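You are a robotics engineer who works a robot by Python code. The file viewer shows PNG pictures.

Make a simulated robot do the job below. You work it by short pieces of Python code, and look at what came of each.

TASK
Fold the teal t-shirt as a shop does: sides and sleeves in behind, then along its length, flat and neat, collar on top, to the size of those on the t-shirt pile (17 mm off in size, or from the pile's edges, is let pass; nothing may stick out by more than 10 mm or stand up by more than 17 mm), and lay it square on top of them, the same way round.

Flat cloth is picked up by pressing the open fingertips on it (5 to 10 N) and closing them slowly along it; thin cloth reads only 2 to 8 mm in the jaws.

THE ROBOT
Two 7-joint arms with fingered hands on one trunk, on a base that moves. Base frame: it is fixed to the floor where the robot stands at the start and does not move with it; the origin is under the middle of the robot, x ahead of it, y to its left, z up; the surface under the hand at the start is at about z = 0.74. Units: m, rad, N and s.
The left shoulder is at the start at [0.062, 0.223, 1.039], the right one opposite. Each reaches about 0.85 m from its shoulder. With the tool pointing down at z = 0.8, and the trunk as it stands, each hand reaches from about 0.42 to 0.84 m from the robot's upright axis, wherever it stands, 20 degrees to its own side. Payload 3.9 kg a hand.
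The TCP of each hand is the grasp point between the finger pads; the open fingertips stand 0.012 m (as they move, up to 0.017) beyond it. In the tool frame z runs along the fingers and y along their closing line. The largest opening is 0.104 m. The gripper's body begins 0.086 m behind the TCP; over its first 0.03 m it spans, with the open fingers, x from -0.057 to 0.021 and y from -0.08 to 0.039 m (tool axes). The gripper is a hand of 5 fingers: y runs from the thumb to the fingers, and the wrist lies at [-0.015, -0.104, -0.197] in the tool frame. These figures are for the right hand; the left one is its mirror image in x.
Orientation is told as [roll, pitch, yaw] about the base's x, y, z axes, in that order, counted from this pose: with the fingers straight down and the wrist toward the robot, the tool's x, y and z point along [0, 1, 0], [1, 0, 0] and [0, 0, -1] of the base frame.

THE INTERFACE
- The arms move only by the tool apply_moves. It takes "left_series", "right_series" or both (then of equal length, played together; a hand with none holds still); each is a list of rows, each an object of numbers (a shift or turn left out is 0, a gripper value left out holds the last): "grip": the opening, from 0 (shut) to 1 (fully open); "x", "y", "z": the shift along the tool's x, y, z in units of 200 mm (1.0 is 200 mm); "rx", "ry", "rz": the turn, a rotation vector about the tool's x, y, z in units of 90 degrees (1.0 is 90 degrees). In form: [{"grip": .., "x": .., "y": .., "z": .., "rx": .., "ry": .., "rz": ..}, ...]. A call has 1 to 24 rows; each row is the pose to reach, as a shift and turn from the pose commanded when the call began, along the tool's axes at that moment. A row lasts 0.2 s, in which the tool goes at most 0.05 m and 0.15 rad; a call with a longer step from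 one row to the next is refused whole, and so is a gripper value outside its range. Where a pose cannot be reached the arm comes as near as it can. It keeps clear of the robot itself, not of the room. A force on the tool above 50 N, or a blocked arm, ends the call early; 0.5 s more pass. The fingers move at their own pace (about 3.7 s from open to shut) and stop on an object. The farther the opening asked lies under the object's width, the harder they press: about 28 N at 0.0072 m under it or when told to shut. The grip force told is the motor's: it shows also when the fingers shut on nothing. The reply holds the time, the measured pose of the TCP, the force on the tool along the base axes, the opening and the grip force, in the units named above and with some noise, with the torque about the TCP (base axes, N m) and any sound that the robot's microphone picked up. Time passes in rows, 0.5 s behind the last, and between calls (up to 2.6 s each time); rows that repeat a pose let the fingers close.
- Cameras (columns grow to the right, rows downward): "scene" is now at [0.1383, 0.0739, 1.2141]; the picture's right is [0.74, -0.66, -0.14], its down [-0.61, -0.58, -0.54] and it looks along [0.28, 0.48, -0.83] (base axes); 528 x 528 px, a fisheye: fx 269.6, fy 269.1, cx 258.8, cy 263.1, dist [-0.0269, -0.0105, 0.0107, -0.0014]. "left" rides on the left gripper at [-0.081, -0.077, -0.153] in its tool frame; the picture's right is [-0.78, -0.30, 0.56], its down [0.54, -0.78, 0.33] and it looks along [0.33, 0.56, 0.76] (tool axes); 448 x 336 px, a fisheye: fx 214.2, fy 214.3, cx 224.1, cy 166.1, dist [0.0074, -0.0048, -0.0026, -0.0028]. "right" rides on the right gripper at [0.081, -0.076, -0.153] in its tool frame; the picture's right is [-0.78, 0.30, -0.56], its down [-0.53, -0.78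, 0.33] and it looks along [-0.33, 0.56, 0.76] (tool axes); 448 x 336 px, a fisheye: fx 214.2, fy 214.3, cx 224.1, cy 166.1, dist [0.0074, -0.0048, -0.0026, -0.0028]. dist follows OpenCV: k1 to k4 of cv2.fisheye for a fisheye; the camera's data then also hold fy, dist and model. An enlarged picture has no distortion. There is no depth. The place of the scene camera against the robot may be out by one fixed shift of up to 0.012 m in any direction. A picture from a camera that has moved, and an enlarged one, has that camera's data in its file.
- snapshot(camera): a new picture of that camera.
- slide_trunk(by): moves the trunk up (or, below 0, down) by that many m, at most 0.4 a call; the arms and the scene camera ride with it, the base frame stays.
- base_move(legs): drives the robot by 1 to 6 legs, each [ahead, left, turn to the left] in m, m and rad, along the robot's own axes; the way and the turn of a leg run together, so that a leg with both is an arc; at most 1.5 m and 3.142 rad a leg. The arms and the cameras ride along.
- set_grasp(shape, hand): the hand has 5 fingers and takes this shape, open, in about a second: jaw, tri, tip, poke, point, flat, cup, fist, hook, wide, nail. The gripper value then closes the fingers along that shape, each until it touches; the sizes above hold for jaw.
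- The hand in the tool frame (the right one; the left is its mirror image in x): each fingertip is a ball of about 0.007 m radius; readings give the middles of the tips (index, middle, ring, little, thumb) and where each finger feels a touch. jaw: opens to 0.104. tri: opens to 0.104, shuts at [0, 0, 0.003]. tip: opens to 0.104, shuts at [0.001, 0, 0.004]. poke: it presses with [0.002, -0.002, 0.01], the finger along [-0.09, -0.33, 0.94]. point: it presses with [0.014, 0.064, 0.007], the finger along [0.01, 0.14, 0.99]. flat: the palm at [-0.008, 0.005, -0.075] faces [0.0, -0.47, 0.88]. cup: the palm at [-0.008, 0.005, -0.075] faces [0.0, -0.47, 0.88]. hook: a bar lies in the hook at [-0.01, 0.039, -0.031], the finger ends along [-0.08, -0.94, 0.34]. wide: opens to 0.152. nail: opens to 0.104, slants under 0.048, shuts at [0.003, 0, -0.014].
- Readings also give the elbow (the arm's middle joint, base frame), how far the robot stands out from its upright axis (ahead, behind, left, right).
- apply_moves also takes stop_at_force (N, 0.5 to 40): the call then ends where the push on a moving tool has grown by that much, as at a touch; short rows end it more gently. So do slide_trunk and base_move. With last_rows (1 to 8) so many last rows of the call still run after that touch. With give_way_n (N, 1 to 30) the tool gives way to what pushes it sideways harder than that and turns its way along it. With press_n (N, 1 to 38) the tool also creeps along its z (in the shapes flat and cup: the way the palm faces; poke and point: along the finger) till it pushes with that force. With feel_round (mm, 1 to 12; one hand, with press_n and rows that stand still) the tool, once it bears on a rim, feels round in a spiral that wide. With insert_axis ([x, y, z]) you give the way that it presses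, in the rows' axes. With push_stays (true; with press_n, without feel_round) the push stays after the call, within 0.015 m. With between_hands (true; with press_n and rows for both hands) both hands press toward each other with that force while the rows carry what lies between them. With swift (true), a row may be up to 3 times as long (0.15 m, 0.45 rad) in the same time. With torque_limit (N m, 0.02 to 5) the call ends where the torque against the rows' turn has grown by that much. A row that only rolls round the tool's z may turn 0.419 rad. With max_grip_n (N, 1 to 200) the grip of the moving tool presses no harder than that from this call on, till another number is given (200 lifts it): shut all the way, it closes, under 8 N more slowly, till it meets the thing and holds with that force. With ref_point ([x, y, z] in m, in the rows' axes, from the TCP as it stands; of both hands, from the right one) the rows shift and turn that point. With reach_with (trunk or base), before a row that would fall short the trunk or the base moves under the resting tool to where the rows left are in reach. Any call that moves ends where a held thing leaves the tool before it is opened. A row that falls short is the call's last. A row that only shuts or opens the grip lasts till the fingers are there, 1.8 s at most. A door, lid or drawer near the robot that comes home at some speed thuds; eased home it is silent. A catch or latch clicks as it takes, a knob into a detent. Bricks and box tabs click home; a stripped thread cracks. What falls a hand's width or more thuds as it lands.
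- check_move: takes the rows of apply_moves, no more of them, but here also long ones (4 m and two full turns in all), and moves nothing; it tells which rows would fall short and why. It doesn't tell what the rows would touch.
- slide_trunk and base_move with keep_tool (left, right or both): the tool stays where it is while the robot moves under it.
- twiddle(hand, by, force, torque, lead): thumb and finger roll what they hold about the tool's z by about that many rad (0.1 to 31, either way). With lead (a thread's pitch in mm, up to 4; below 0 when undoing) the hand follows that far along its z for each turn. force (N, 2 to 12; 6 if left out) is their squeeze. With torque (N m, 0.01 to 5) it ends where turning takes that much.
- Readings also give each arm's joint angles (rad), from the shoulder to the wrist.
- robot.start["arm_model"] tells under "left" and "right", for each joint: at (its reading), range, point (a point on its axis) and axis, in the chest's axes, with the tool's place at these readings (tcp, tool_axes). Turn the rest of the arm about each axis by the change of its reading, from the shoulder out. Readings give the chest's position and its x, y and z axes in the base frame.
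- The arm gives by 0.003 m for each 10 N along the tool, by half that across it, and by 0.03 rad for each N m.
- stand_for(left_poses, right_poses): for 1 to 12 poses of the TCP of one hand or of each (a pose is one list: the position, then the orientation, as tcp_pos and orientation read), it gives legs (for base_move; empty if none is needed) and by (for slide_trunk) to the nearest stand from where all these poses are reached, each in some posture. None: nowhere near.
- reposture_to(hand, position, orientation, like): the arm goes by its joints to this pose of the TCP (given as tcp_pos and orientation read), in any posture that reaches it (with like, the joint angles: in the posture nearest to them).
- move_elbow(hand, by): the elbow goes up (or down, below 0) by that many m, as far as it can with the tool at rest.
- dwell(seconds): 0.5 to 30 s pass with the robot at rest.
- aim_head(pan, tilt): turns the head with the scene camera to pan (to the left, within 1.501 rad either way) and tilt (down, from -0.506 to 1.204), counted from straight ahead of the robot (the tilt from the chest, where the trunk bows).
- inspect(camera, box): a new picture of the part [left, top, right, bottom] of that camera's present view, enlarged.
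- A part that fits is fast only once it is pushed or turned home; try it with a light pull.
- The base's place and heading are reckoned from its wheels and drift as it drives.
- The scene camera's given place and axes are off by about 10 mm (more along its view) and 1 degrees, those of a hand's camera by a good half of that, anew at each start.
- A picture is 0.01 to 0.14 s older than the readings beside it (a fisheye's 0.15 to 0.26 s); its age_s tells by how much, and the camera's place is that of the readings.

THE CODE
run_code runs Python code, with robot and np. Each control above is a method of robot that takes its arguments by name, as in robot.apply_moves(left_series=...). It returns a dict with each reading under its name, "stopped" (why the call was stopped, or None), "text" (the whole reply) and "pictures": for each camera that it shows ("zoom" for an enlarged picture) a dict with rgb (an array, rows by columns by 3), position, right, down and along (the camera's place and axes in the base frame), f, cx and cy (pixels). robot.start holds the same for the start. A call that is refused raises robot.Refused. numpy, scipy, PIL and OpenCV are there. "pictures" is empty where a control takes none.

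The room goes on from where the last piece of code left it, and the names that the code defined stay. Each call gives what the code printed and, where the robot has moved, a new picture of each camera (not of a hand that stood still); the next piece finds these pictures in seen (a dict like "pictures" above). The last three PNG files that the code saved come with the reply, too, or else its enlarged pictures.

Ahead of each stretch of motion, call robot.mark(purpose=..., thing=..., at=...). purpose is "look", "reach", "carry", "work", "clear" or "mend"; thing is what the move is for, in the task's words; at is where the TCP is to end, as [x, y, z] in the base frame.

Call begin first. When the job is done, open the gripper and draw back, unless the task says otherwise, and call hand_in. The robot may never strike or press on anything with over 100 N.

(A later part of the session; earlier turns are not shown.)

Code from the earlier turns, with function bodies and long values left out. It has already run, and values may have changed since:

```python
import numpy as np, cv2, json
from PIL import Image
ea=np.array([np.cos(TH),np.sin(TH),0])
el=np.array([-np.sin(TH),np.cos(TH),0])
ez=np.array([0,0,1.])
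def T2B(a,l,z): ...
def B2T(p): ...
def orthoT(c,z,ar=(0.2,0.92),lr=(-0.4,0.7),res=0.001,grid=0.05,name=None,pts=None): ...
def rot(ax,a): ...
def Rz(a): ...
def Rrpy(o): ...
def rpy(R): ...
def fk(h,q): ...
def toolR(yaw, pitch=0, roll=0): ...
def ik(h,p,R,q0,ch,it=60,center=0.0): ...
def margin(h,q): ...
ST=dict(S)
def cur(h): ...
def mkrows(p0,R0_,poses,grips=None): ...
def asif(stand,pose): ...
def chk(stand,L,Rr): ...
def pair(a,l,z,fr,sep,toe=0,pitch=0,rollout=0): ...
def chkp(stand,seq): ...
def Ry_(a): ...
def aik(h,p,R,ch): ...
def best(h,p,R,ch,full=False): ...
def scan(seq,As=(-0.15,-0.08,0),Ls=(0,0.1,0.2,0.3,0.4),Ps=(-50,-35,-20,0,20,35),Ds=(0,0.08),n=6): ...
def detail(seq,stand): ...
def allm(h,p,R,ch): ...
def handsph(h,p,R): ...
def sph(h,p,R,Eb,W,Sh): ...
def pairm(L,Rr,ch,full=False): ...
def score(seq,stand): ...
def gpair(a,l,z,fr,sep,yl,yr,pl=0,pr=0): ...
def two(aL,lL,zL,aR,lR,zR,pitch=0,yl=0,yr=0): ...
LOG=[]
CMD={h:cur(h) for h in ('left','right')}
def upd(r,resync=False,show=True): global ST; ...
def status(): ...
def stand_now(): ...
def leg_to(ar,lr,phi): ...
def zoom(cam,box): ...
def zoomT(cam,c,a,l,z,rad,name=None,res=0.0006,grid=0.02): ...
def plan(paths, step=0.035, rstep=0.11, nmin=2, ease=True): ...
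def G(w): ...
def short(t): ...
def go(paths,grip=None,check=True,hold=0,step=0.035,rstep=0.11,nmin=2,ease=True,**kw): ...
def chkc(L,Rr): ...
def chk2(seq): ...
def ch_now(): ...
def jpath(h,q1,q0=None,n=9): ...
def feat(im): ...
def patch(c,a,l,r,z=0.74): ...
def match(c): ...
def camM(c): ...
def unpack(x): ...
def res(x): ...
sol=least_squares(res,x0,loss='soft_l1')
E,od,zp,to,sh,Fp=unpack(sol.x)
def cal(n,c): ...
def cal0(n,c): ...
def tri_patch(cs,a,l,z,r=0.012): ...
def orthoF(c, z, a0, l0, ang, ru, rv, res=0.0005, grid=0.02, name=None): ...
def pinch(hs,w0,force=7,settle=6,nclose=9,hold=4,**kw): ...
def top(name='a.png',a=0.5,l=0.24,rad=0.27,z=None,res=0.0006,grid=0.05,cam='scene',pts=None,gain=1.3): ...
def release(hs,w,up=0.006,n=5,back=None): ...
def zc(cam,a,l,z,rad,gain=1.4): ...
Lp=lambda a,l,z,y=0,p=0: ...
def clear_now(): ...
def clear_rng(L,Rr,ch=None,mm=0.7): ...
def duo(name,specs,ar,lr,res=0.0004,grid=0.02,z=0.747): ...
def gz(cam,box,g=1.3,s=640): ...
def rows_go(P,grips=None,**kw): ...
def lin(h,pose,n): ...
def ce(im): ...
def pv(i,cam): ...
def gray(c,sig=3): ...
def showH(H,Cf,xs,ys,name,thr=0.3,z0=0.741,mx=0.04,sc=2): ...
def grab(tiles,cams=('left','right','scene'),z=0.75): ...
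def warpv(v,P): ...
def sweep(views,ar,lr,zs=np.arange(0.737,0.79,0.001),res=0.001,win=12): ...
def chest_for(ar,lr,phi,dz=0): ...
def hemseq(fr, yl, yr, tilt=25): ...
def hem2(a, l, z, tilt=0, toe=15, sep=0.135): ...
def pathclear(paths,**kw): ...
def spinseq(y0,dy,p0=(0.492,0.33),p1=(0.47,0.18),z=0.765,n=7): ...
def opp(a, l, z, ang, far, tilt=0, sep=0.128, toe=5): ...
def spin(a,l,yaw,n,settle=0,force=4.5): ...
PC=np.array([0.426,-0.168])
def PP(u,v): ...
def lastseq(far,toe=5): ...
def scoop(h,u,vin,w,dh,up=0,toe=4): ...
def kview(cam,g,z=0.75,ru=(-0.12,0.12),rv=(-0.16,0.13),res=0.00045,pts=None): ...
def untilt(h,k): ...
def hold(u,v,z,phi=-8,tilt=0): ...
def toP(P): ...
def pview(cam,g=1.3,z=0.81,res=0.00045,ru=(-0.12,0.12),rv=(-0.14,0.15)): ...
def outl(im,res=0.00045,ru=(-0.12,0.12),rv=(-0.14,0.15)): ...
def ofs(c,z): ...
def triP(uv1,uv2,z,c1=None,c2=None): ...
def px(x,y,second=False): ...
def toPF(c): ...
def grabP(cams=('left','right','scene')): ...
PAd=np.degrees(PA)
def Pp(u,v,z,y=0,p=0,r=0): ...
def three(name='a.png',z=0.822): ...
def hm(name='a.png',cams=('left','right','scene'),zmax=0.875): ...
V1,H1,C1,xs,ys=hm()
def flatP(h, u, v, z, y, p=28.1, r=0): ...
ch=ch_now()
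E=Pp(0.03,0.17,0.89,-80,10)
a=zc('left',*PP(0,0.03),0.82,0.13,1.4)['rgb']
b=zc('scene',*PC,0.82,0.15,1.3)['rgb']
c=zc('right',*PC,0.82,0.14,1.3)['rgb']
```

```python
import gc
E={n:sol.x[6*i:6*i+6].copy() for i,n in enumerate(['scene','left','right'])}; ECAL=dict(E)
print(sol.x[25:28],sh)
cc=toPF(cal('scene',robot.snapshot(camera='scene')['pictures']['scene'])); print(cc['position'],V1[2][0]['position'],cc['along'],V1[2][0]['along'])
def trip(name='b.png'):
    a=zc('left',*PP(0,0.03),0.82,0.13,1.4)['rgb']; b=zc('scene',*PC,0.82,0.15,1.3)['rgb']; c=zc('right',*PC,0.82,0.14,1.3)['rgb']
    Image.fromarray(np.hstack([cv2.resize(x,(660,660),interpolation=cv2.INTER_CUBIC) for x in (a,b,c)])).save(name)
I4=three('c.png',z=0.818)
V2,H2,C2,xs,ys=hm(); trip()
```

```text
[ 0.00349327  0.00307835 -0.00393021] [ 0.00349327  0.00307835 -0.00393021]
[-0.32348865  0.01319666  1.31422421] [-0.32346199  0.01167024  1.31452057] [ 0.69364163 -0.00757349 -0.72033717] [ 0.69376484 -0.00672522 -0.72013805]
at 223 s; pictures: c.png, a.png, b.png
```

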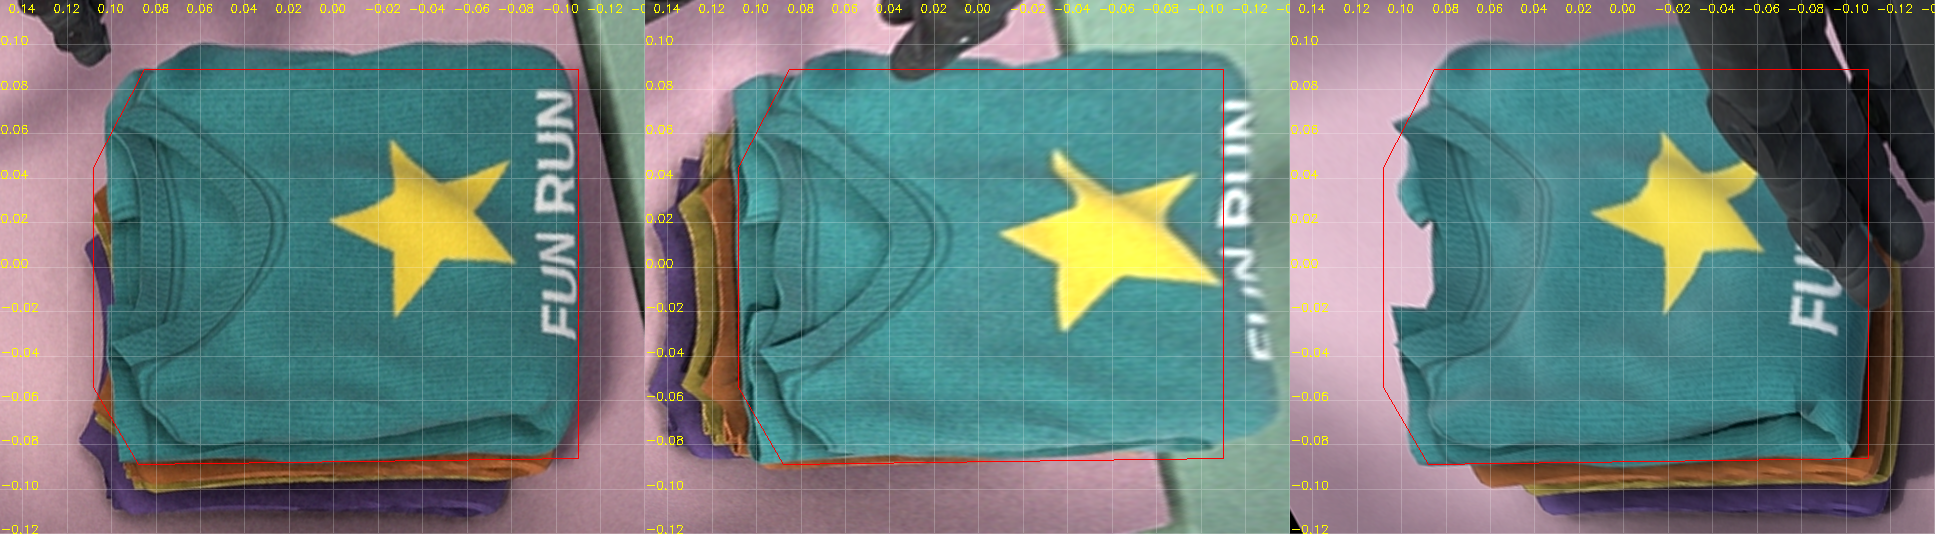

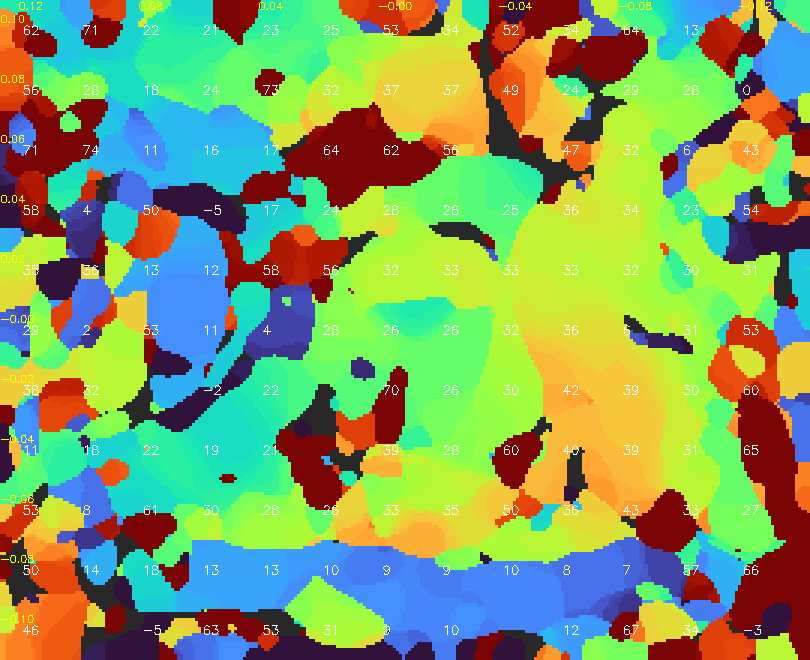

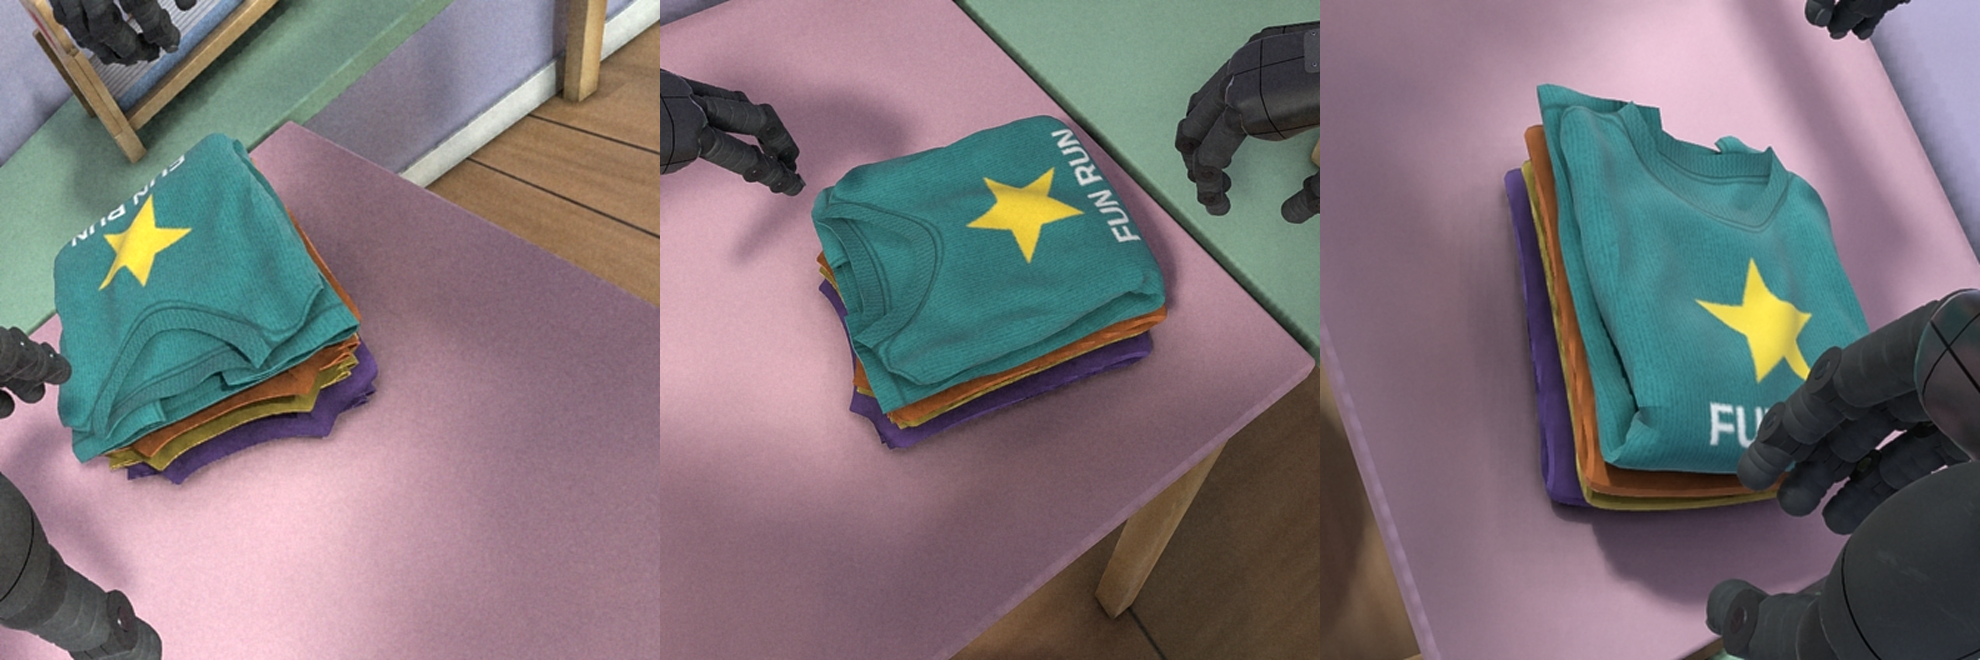

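```python
Pf=flatP('right',-0.035,-0.062,0.82,5)
robot.mark(purpose='reach',thing='teal t-shirt, pat the fold flat',at=Pf[0].tolist())
r=robot.set_grasp(shape='flat',hand='right'); upd(r)
T_=np.array(ST['right_fingertips']); print(T_)
nn=np.array([0,-0.47,0.88]); nn/=np.linalg.norm(nn); ff=np.array([0,nn[2],-nn[1]])
print('tips f,x,n',np.c_[T_@ff,T_[:,0],T_@nn].round(4)); pm=np.array([-0.008,0.005,-0.075]); print('palm',pm@ff,pm@nn)
print(np.round([toP(Pf[0]+Pf[1]@t) for t in list(T_)+[pm,np.array([-0.015,-0.104,-0.197]),np.array([0.081,-0.076,-0.153])]],3))
print(chkc(None,[flatP('right',-0.06,-0.09,0.92,25,20),flatP('right',-0.035,-0.062,0.87,5),Pf,flatP('right',-0.035,-0.062,0.81,5)]))
print(best('right',*Pf,ch_now(),True), r['text'])
```

```text
t 223.8 stopped None
  left [ 0.4921 -0.0076  0.89  ] [  0.  -10.  -92.2] F [0.4, 0.0, -0.7] w 0.0992 g 0.1 q [ 1.34  1.02 -1.39  2.02  1.53 -0.75 -0.2 ] el [0.46 0.43 1.07]
  right [ 0.3185 -0.2994  0.9004] [-0.2 -0.1 42.2] F [-0.4, -0.1, -0.6] w 0.096 g 0.0 q [ 1.26  1.18 -1.2   1.98  1.74 -1.06 -0.52] el [-0.05 -0.45  1.08]
[[ 0.0118  0.0937 -0.023 ]
 [-0.0093  0.1003 -0.0132]
 [-0.0333  0.0941 -0.0202]
 [-0.0531  0.0697 -0.0302]
 [ 0.0452  0.0543 -0.046 ]]
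tips f,x,n [[ 0.0718  0.0118 -0.0644]
 [ 0.0823 -0.0093 -0.0589]
 [ 0.0735 -0.0333 -0.0621]
 [ 0.0473 -0.0531 -0.0595]
 [ 0.0262  0.0452 -0.0662]]
palm -0.030922754058739874 -0.06851119092106549
[[ 0.066 -0.033  0.816]
 [ 0.078 -0.053  0.81 ]
 [ 0.071 -0.078  0.814]
 [ 0.047 -0.1    0.811]
 [ 0.017 -0.004  0.818]
 [-0.035 -0.062  0.82 ]
 [-0.187 -0.082  0.876]
 [-0.15   0.017  0.851]]
every row is in reach
(np.float64(0.48022046045607025), array([ 1.25905887,  0.78225911, -2.02398388,  2.03304954, -0.4022391 ,
       -1.00229909,  1.87683539]), array([ 0.21322458, -0.36952963,  1.02527219]), array([ 0.28407529, -0.11549293,  0.87637101])) clock: 223.8
left_tcp_pos: [0.463, 0.1668, 0.89]
left_orientation: [0.0, -0.175, -1.248]
left_ft_force: [0.4, 0.0, -0.7]
left_torque: [-0.08, 0.03, -0.04]
left_gripper_width: 0.0992
left_gripper_force: 0.1
left_shape: jaw
left_fingertips: [[-0.0056, 0.0583, 0.0032], [0.0114, 0.0583, 0.0044], [0.0286, 0.06, 0.0015], [0.043, 0.0574, -0.0186], [0.0001, -0.0592, 0.0014]]
left_joint angles: [1.339, 1.018, -1.393, 2.025, 1.532, -0.752, -0.201]
left_elbow: [0.281, 0.564, 1.0729]
right_tcp_pos: [0.4038, -0.1675, 0.9004]
right_orientation: [-0.003, -0.002, 1.098]
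right_ft_force: [-0.4, -0.1, -0.6]
right_torque: [0.08, -0.08, 0.0]
right_gripper_width: 0.096
right_gripper_force: 0.0
right_shape: flat
right_fingertips: [[0.0118, 0.0937, -0.023], [-0.0093, 0.1003, -0.0132], [-0.0333, 0.0941, -0.0202], [-0.0531, 0.0697, -0.0302], [0.0452, 0.0543, -0.046]]
right_joint angles: [1.264, 1.182, -1.201, 1.979, 1.745, -1.056, -0.52]
right_elbow: [0.115, -0.434, 1.081]
trunk travel left (down, up): [-0.245, 0.146]
robot x, y, heading: [0.0101, 0.1009, -0.121]
stands out: [0.51, 0.4, 0.56, 0.59]
chest position: [0.0047, 0.1019, 1.1299]
chest axes: [[0.99, -0.1172, -0.0789], [0.1176, 0.9931, 0.0003], [0.0783, -0.0095, 0.9969]]
head pan, tilt: [-0.099, 0.723]
at 224 s; pictures: scene, right
```

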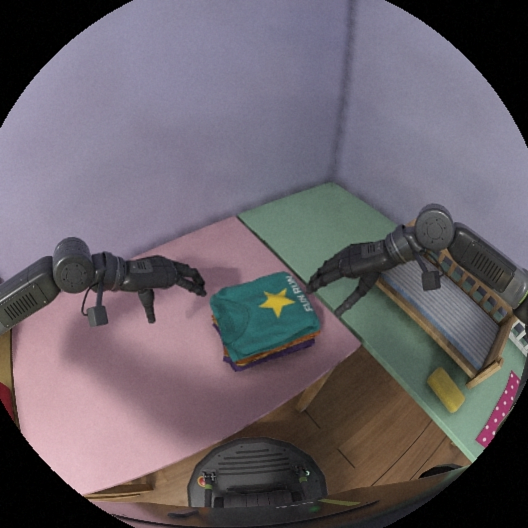

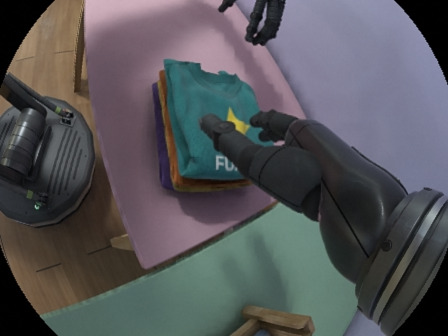

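```python
fp=lambda z,u=-0.04,v=-0.055,y=5,p=34:flatP('right',u,v,z,y,p)
Pf=fp(0.816); print(np.round([toP(Pf[0]+Pf[1]@t) for t in list(T_)+[pm,np.array([-0.015,-0.104,-0.197]),np.array([0.081,-0.076,-0.153])]],3))
print(chkc(None,[flatP('right',-0.07,-0.09,0.92,25,22),fp(0.875),fp(0.85),fp(0.812)]), clear_rng(cur('left'),Pf), best('right',*Pf,ch_now(),True))
robot.mark(purpose='reach',thing='teal t-shirt, pat the fold flat',at=fp(0.852)[0].tolist())
r=go({'right':[flatP('right',-0.07,-0.09,0.92,25,22),fp(0.88),fp(0.852)]})
print(ST['right_fingertips'])
if r is not None and not r['stopped']:
    robot.mark(purpose='work',thing='teal t-shirt, pat the fold flat',at=Pf[0].tolist())
    seq=lin('right',fp(0.814),8)
    r=rows_go({'right':seq},stop_at_force=6); print(r['text'])
    p,R=cur('right'); print(toP(p+R@pm),[toP(p+R@np.array(t)) for t in ST['right_fingertips']])
    a=zc('left',*PP(0,-0.03),0.82,0.15,1.4)['rgb']; b=zc('scene',*PC,0.82,0.17,1.3)['rgb']
    Image.fromarray(np.hstack([cv2.resize(x,(800,800),interpolation=cv2.INTER_CUBIC) for x in (a,b)])).save('b.png')
```

```text
[[ 0.06  -0.026  0.822]
 [ 0.073 -0.046  0.818]
 [ 0.066 -0.071  0.82 ]
 [ 0.042 -0.093  0.815]
 [ 0.012  0.003  0.82 ]
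 [-0.04  -0.055  0.816]
 [-0.197 -0.076  0.856]
 [-0.158  0.024  0.835]]
every row is in reach m 0.49 0.51 clear 0.169..0.169 (np.float64(0.5065260459560679), array([ 1.19203913,  0.76321005, -2.01934289,  2.00674395, -0.57388578,
       -1.05812703,  1.95241912]), array([ 0.21026096, -0.3643997 ,  1.00877646]), array([ 0.27326022, -0.11045421,  0.85623615]))
rows 13
t 227.7 stopped None
  left [ 0.4919 -0.0071  0.89  ] [  0.  -10.1 -92.2] F [0.4, 0.1, -0.5] w 0.0992 g 0.0 q [ 1.34  1.02 -1.39  2.02  1.53 -0.75 -0.2 ] el [0.46 0.43 1.07]
  right [ 0.4133 -0.2103  0.7878] [  0.1 -34.   -7.1] F [-0.8, -0.2, -0.8] w 0.096 g 0.1 q [ 0.4   0.76 -0.96  2.11 -0.35 -0.78  1.14] el [-0.05 -0.35  0.9 ]
[[0.0117, 0.0962, -0.0248], [-0.0109, 0.1066, -0.0195], [-0.0328, 0.0976, -0.0237], [-0.0552, 0.0757, -0.0369], [0.0398, 0.057, -0.0475]]
t 229.9 stopped stopped in row 8 (right hand): the force on the tool changed by as much as was asked; the commanded pose now lies on the row's line, as far along as the tool got
  left [ 0.4918 -0.0071  0.8899] [  0.  -10.  -92.2] F [0.3, 0.1, -0.5] w 0.0992 g 0.0 q [ 1.34  1.02 -1.39  2.02  1.53 -0.75 -0.2 ] el [0.46 0.43 1.07]
  right [ 0.4129 -0.2102  0.7583] [  0.3 -33.8  -7.2] F [-1.5, -1.1, 2.6] w 0.096 g 0.0 q [ 0.36  0.74 -0.97  2.03 -0.43 -0.71  1.19] el [-0.05 -0.34  0.89]
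clock: 229.9
left_tcp_pos: [0.4626, 0.1672, 0.8899]
left_orientation: [0.0, -0.175, -1.248]
left_ft_force: [0.3, 0.1, -0.5]
left_torque: [-0.05, 0.03, -0.03]
left_gripper_width: 0.0992
left_gripper_force: 0.0
left_shape: jaw
left_fingertips: [[-0.0056, 0.0583, 0.0032], [0.0114, 0.0583, 0.0044], [0.0286, 0.06, 0.0015], [0.043, 0.0574, -0.0186], [0.0001, -0.0592, 0.0014]]
left_joint angles: [1.339, 1.016, -1.391, 2.025, 1.532, -0.752, -0.201]
left_elbow: [0.281, 0.564, 1.073]
right_tcp_pos: [0.4605, -0.0507, 0.7583]
right_orientation: [0.005, -0.59, 0.236]
right_ft_force: [-1.5, -1.1, 2.6]
right_torque: [0.13, -0.1, 0.02]
right_gripper_width: 0.096
right_gripper_force: 0.0
right_shape: flat
right_fingertips: [[0.0117, 0.0962, -0.0248], [-0.0109, 0.1066, -0.0195], [-0.0328, 0.0976, -0.0237], [-0.0552, 0.0757, -0.0369], [0.0407, 0.0565, -0.0469]]
right_joint angles: [0.36, 0.735, -0.969, 2.032, -0.433, -0.71, 1.192]
right_elbow: [0.073, -0.34, 0.886]
right joints allow a turn about the tool's z of: [1.745, -5.411]
trunk travel left (down, up): [-0.245, 0.146]
robot x, y, heading: [0.0101, 0.1009, -0.121]
stands out: [0.55, 0.4, 0.56, 0.51]
chest position: [0.0044, 0.1025, 1.1297]
chest axes: [[0.99, -0.1173, -0.0786], [0.1176, 0.9931, -0.0003], [0.0781, -0.009, 0.9969]]
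head pan, tilt: [-0.099, 0.723]
stopped in row 8 (right hand): the force on the tool changed by as much as was asked; the commanded pose now lies on the row's line, as far along as the tool got
[-0.0405 -0.0557  0.8234] [array([ 0.061 , -0.0266,  0.8325]), array([ 0.0746, -0.048 ,  0.8338]), array([ 0.0668, -0.0708,  0.8322]), array([ 0.0434, -0.0954,  0.8308]), array([ 0.0132, -0.0019,  0.8289])]
at 230 s; pictures: scene, right, b.png
```

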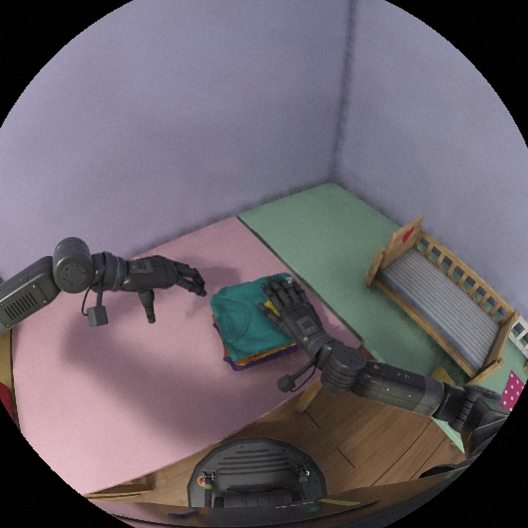

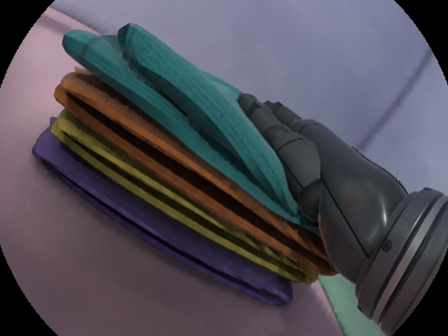

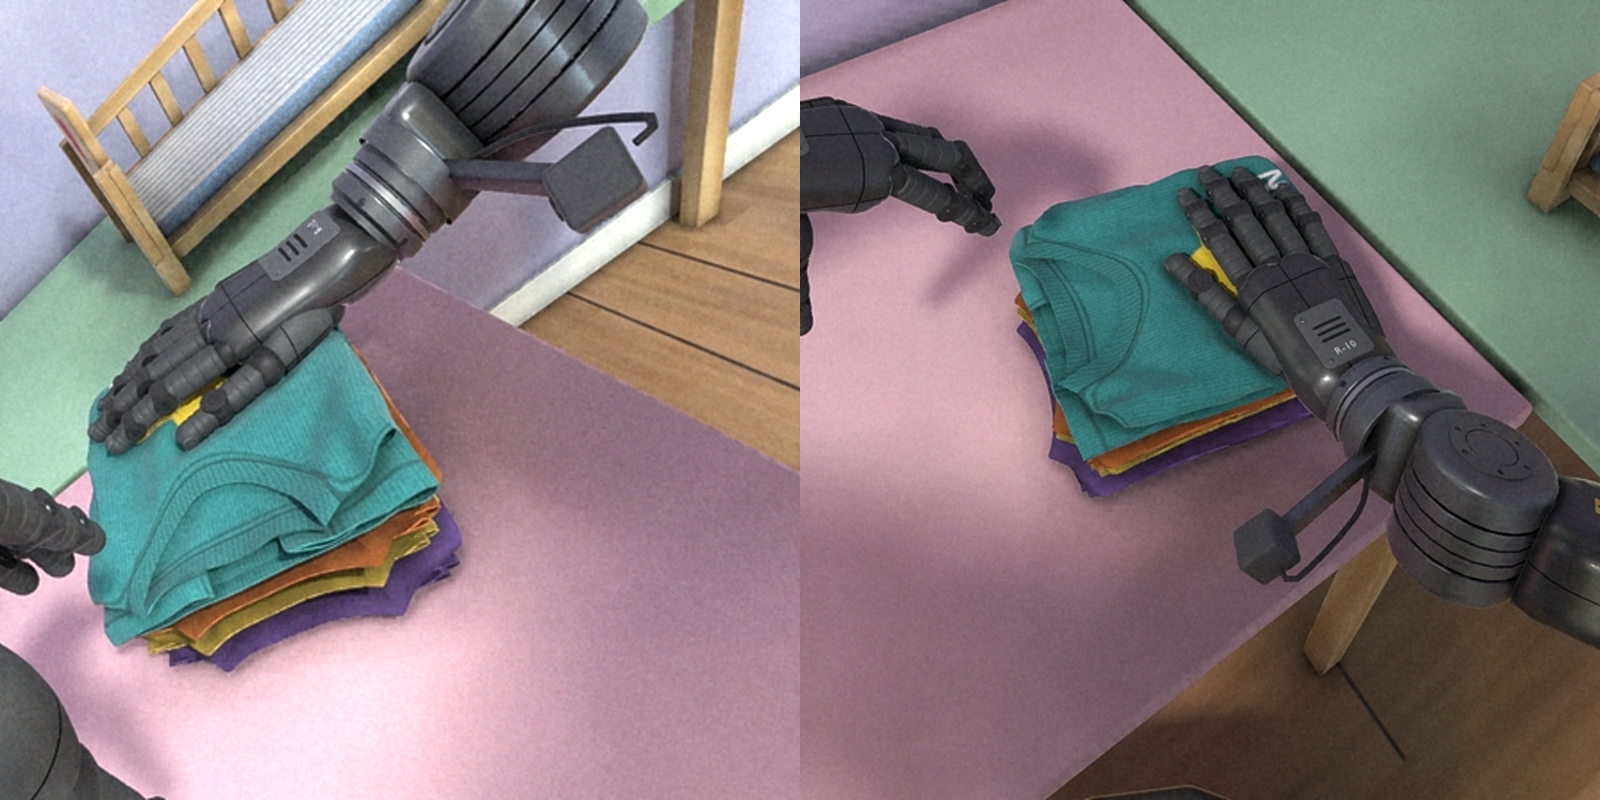

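```python
p,R=cur('right'); CMD['right']=(p,fp(0.82)[1])
piv=T2B(*PP(-0.07,-0.05),0.812); ax=CMD['right'][1][:,0]
def rock(d,dz=0):
    M=rot(ax,np.radians(d)); return (piv+M@(p-piv)+ez*dz,M@fp(0.82)[1])
t=rock(6,0.001); print(np.round([toP(t[0]+t[1]@np.array(x)) for x in ST['right_fingertips']+[pm]],3))
assert toP(t[0]+t[1]@np.array(ST['right_fingertips'][1]))[2]<0.83
robot.mark(purpose='work',thing='teal t-shirt, pat the fold flat',at=t[0].tolist())
r=rows_go({'right':[rock(6*(i+1)/5,0.001*(i+1)/5) for i in range(5)]+[t]},stop_at_force=8)
p2,R2=cur('right'); print(toP(p2+R2@pm),[toP(p2+R2@np.array(t)) for t in ST['right_fingertips']])
a=zc('left',*PP(0,-0.03),0.82,0.15,1.4)['rgb']; b=zc('scene',*PC,0.82,0.17,1.3)['rgb']
Image.fromarray(np.hstack([cv2.resize(x,(800,800),interpolation=cv2.INTER_CUBIC) for x in (a,b)])).save('b.png')
```

```text
[[ 0.062 -0.026  0.82 ]
 [ 0.076 -0.048  0.82 ]
 [ 0.068 -0.071  0.819]
 [ 0.044 -0.095  0.821]
 [ 0.014 -0.002  0.821]
 [-0.04  -0.055  0.821]]
t 231.7 stopped None
  left [ 0.4917 -0.0069  0.8902] [  0.  -10.1 -92.2] F [0.5, 0.2, -0.7] w 0.0992 g 0.0 q [ 1.34  1.02 -1.39  2.02  1.53 -0.75 -0.2 ] el [0.46 0.43 1.07]
  right [ 0.4072 -0.2094  0.7545] [  0.2 -28.4  -7.4] F [-1.4, 0.4, 5.8] w 0.096 g 0.1 q [ 0.42  0.75 -1.01  2.06 -0.27 -0.8   1.11] el [-0.04 -0.35  0.9 ]
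[-0.04   -0.0554  0.8228] [array([ 0.0619, -0.0267,  0.8221]), array([ 0.0761, -0.0479,  0.823 ]), array([ 0.0668, -0.0711,  0.8224]), array([ 0.044 , -0.0943,  0.8228]), array([ 0.0142, -0.0018,  0.8228])]
at 232 s; pictures: scene, right, b.png
```

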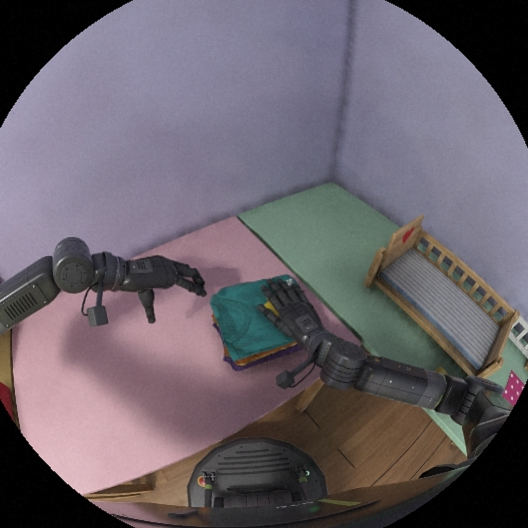

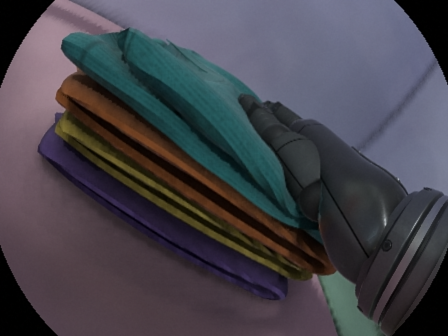

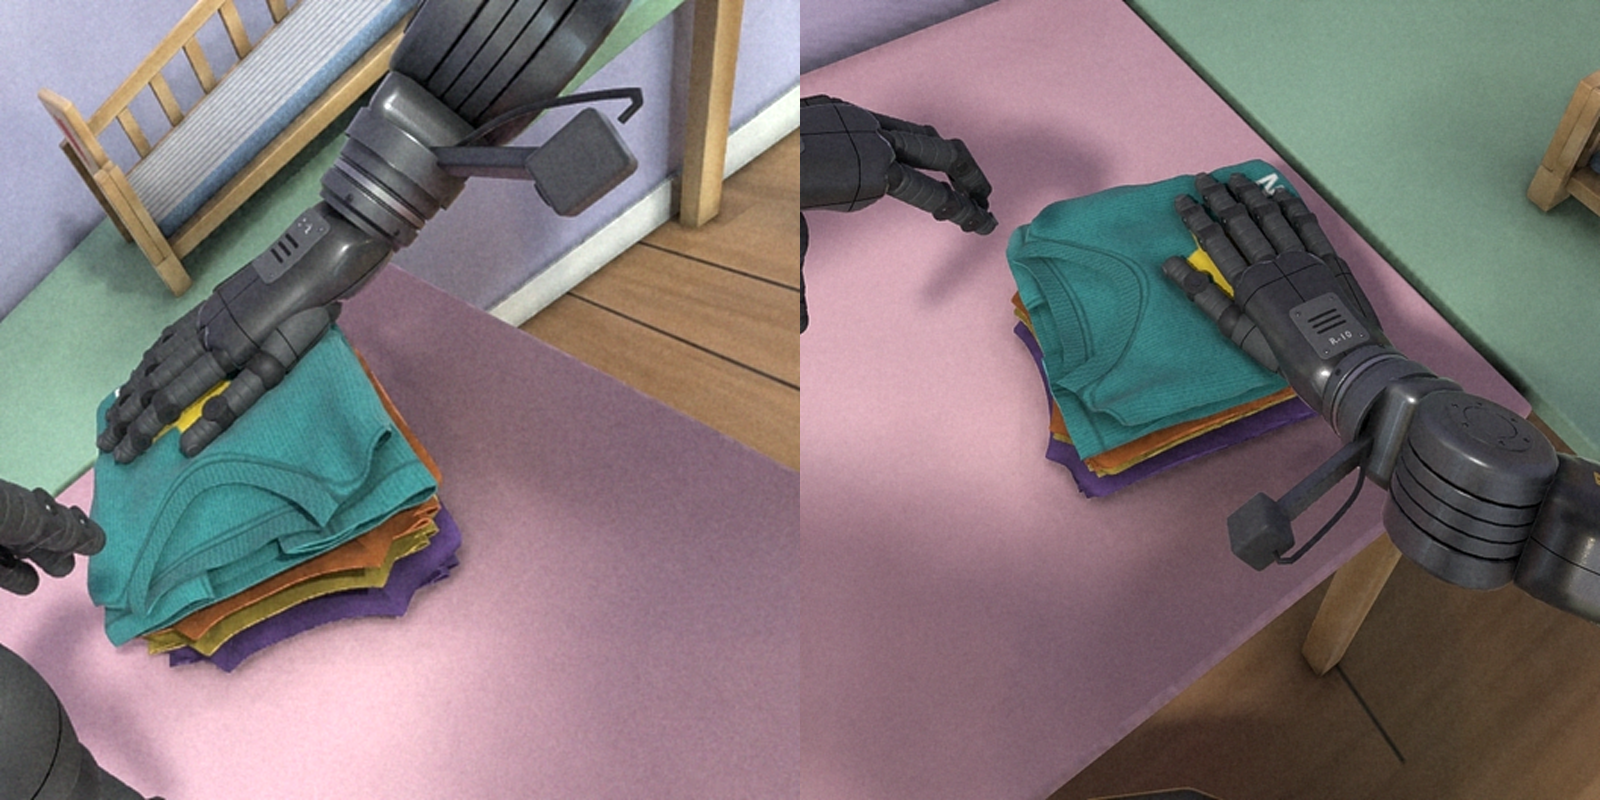

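```python
Pu=flatP('right',-0.045,-0.06,0.885,5,26)
robot.mark(purpose='clear',thing='teal t-shirt',at=Pu[0].tolist())
r=go({'right':[Pu]},step=0.02)
c=robot.snapshot(camera='right')['pictures']['right']
a=zc('left',*PP(0,-0.03),0.82,0.15,1.4)['rgb']; b=zc('right',*PP(-0.03,-0.01),0.82,0.14,1.5)['rgb']
Image.fromarray(np.hstack([cv2.resize(x,(900,900),interpolation=cv2.INTER_CUBIC) for x in (a,b)])).save('b.png')
V3,H3,C3,xs,ys=hm()
```

```text
rows 6
t 233.5 stopped None
  left [ 0.4921 -0.0071  0.89  ] [  0.  -10.  -92.2] F [0.5, 0.0, -0.6] w 0.0992 g 0.0 q [ 1.34  1.02 -1.39  2.02  1.53 -0.75 -0.2 ] el [0.46 0.43 1.07]
  right [ 0.3984 -0.2132  0.8144] [  0.1 -26.2  -7.5] F [-1.4, -0.6, -0.9] w 0.096 g 0.0 q [ 0.55  0.83 -1.01  2.22 -0.05 -0.96  1.04] el [-0.03 -0.38  0.92]
at 234 s; pictures: scene, right, b.png, a.png
```

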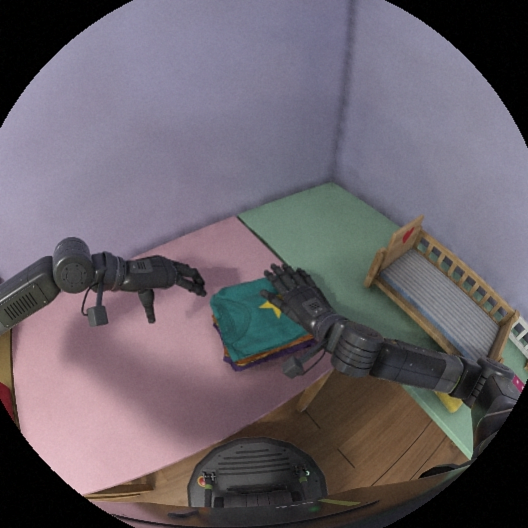

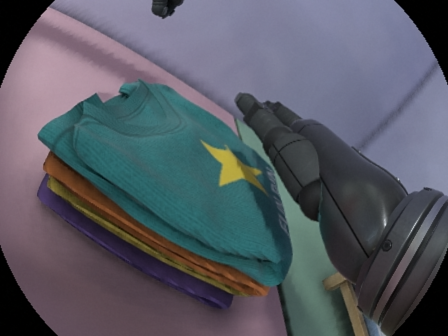

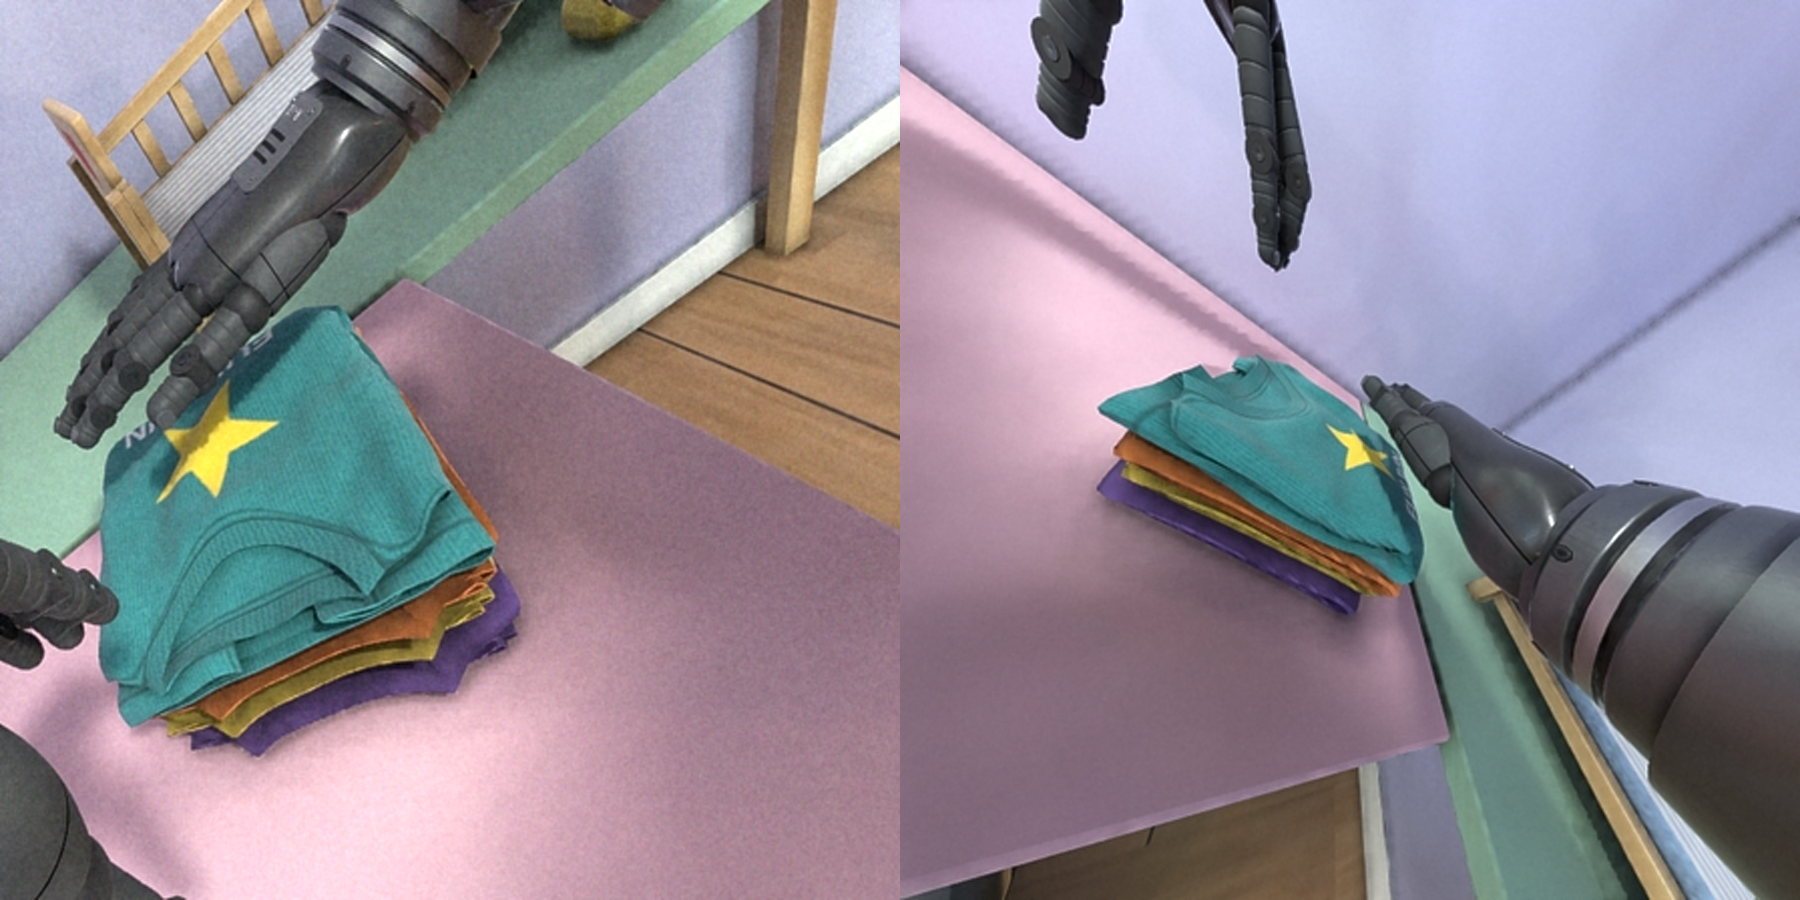

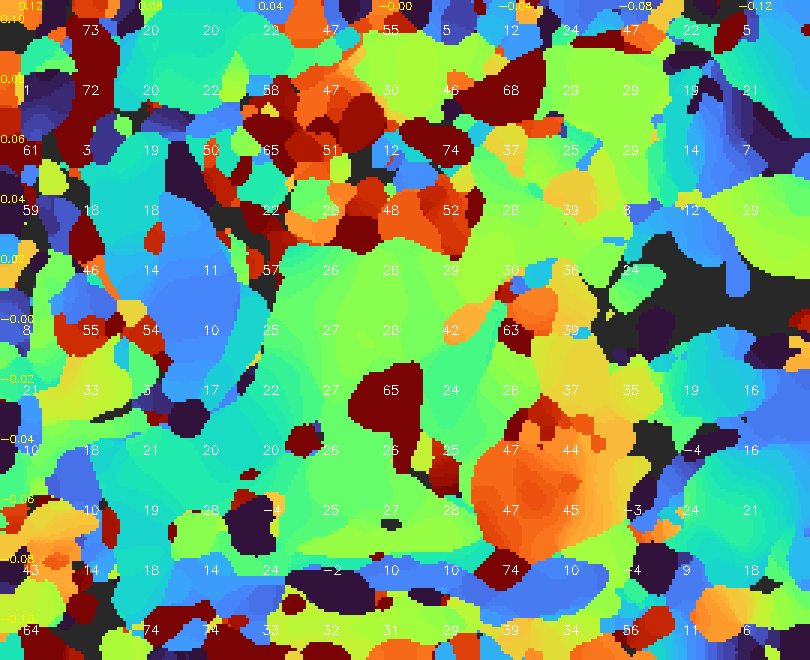

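```python
def vol(views,ar,lr,zs,res=0.001,win=9):
    xs=np.arange(ar[1],ar[0],-res); ys=np.arange(lr[1],lr[0],-res); X,Y=np.meshgrid(xs,ys,indexing='ij'); B=X[...,None]*ea+Y[...,None]*el
    C=[]; bl=lambda x:cv2.GaussianBlur(x,(0,0),win/3)
    for z in zs:
        I=[];M=[];YL=[]
        for v in views:
            f=warpv(v,B+z*ez).astype(np.float32); w=np.log(f.mean(2)+10); fb=cv2.GaussianBlur(f,(0,0),1)
            sat=(fb.max(2)-fb.min(2))/(fb.max(2)+5)
            w=cv2.GaussianBlur(w,(0,0),0.7)-cv2.GaussianBlur(w,(0,0),3); I.append(np.clip(w,-0.08,0.08))
            M.append(cv2.erode(((sat>0.17)|(fb.mean(2)>110)).astype(np.float32),np.ones((3,3))))
            YL.append(np.clip((fb[...,0]-fb[...,2])/(fb.max(2)+5)+0.5,0,1))
        num=0;den=0
        for i in range(len(I)):
            for j in range(i):
                m=M[i]*M[j]; w=bl(m); num=num+w*(bl(I[i]*I[j]*m)/np.sqrt(bl(I[i]**2*m)*bl(I[j]**2*m)+1e-10))-bl(m*np.maximum(np.abs(YL[i]-YL[j])-0.3,0)); den=den+w
        C.append(num/(den+0.3))
    return np.array(C,np.float32),xs,ys
def sgm(C,lam=0.12,P2=2.5):
    D=-C.transpose(1,2,0); S=np.zeros_like(D); K=D.shape[2]; pen=np.minimum(lam*np.abs(np.arange(K)[:,None]-np.arange(K))**1.3,P2).astype(np.float32)
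    for tr in(0,1):
        for fl in(1,-1):
            A=(D.transpose(1,0,2) if tr else D)[::fl]; L=np.empty_like(A); L[0]=A[0]
            for i in range(1,len(A)):
                m=(L[i-1][:,:,None]+pen).min(1); L[i]=A[i]+m-m.min(1,keepdims=True)
            L=L[::fl]; S+=L.transpose(1,0,2) if tr else L
    k=S.argmin(2); return k,np.take_along_axis(C,k[None],0)[0]
ZS=np.arange(0.797,0.862,0.001)
def hm2(V,name):
    C,xs,ys=vol(V,(-0.11,0.11),(-0.14,0.13),ZS); k,cf=sgm(C); H=ZS[k]; cf=cv2.GaussianBlur(cf,(0,0),2)
    showH(H,cf,xs,ys,name,thr=0.08,z0=0.80,mx=0.06,sc=3); return H,cf
Ha,ca=hm2(V2,'a.png'); Hb,cb=hm2(V3,'b.png')
Image.fromarray(np.hstack([np.array(Image.open('a.png')),np.array(Image.open('b.png'))])).save('c.png')
import os; os.remove('a.png'); os.remove('b.png')
```

```text
at 234 s; pictures: c.png
```

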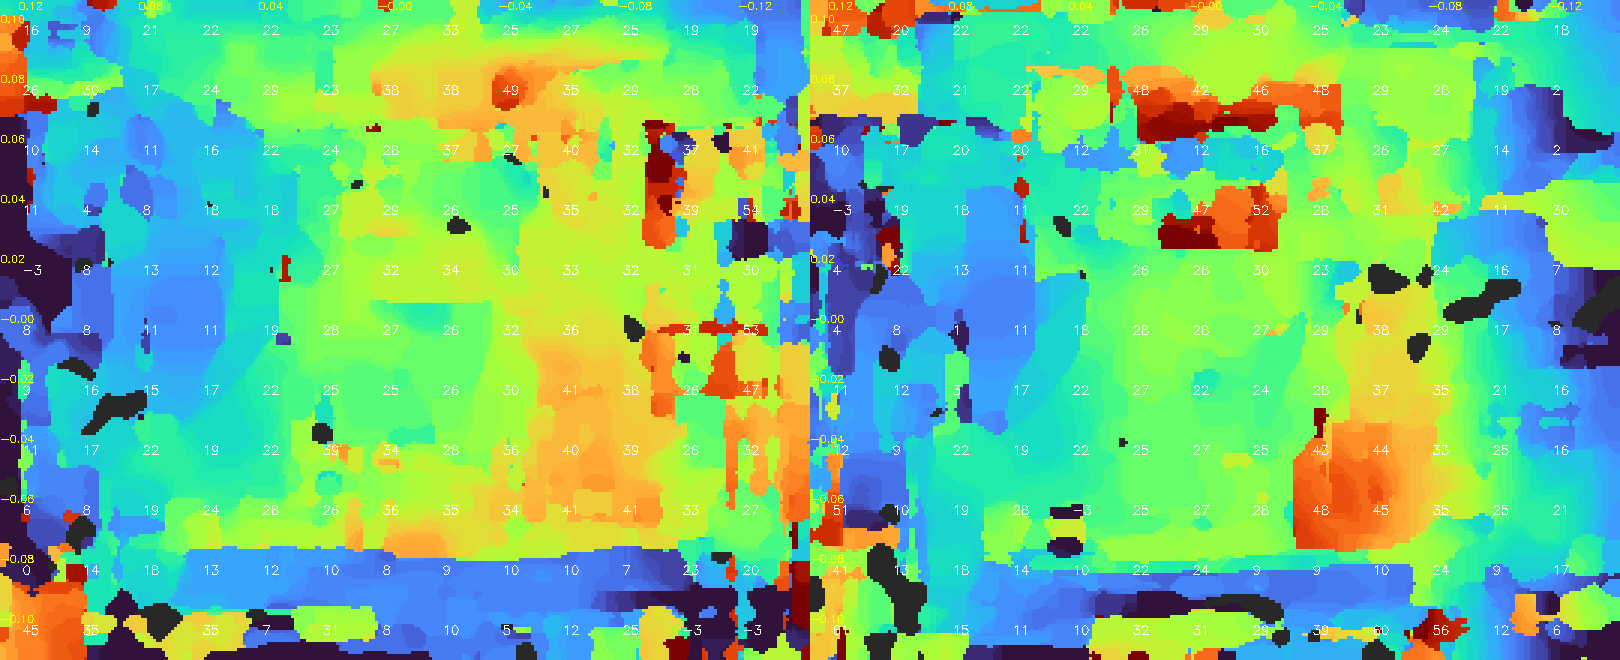

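```python
def rect(c,tgt,fov,size=(1100,600),tiles=None):
    # upright pinhole view from camera c toward tgt
    z=tgt-c['position']; z/=np.linalg.norm(z); x=np.cross(z,ez); x/=np.linalg.norm(x); y=np.cross(z,x)
    W,Hh=size; f=W/2/np.tan(np.radians(fov)/2); U,Vv=np.meshgrid(np.arange(W)-W/2,np.arange(Hh)-Hh/2)
    P=c['position']+(U[...,None]*x+Vv[...,None]*y+f*z)/f*0.2
    im=warpv((c,tiles or []),P); 
    return np.clip(im*1.5,0,255).astype(np.uint8),dict(position=c['position'],right=x,down=y,along=z,f=f,cx=W/2,cy=Hh/2)
def viewof(cam,pts,rad):
    c=robot.snapshot(camera=cam)['pictures'][cam]
    return cal(cam,c),[cal(cam,zoomT(cam,c,*PP(u,v),z,rad)) for u,v,z in pts]
cR,tR=viewof('right',[(-0.04,-0.07,0.82),(-0.04,0.0,0.82),(-0.04,0.07,0.82)],0.05)
imR,kR=rect(cR,T2B(*PP(-0.04,-0.02),0.815),95,(1400,700),tR)
cL,tL=viewof('left',[(-0.04,-0.07,0.82),(0.04,-0.07,0.82),(-0.04,0.05,0.82),(0.04,0.05,0.82)],0.07)
imL,kL=rect(cL,T2B(*PP(0,0.0),0.815),45,(1400,900),tL)
Image.fromarray(imR).save('a.png'); Image.fromarray(imL).save('b.png'); print(toP(cR['position']),toP(cL['position']))
```

```text
[-0.1657  0.0242  0.9129] [-0.0693  0.2564  1.0297]
at 234 s; pictures: a.png, b.png
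```

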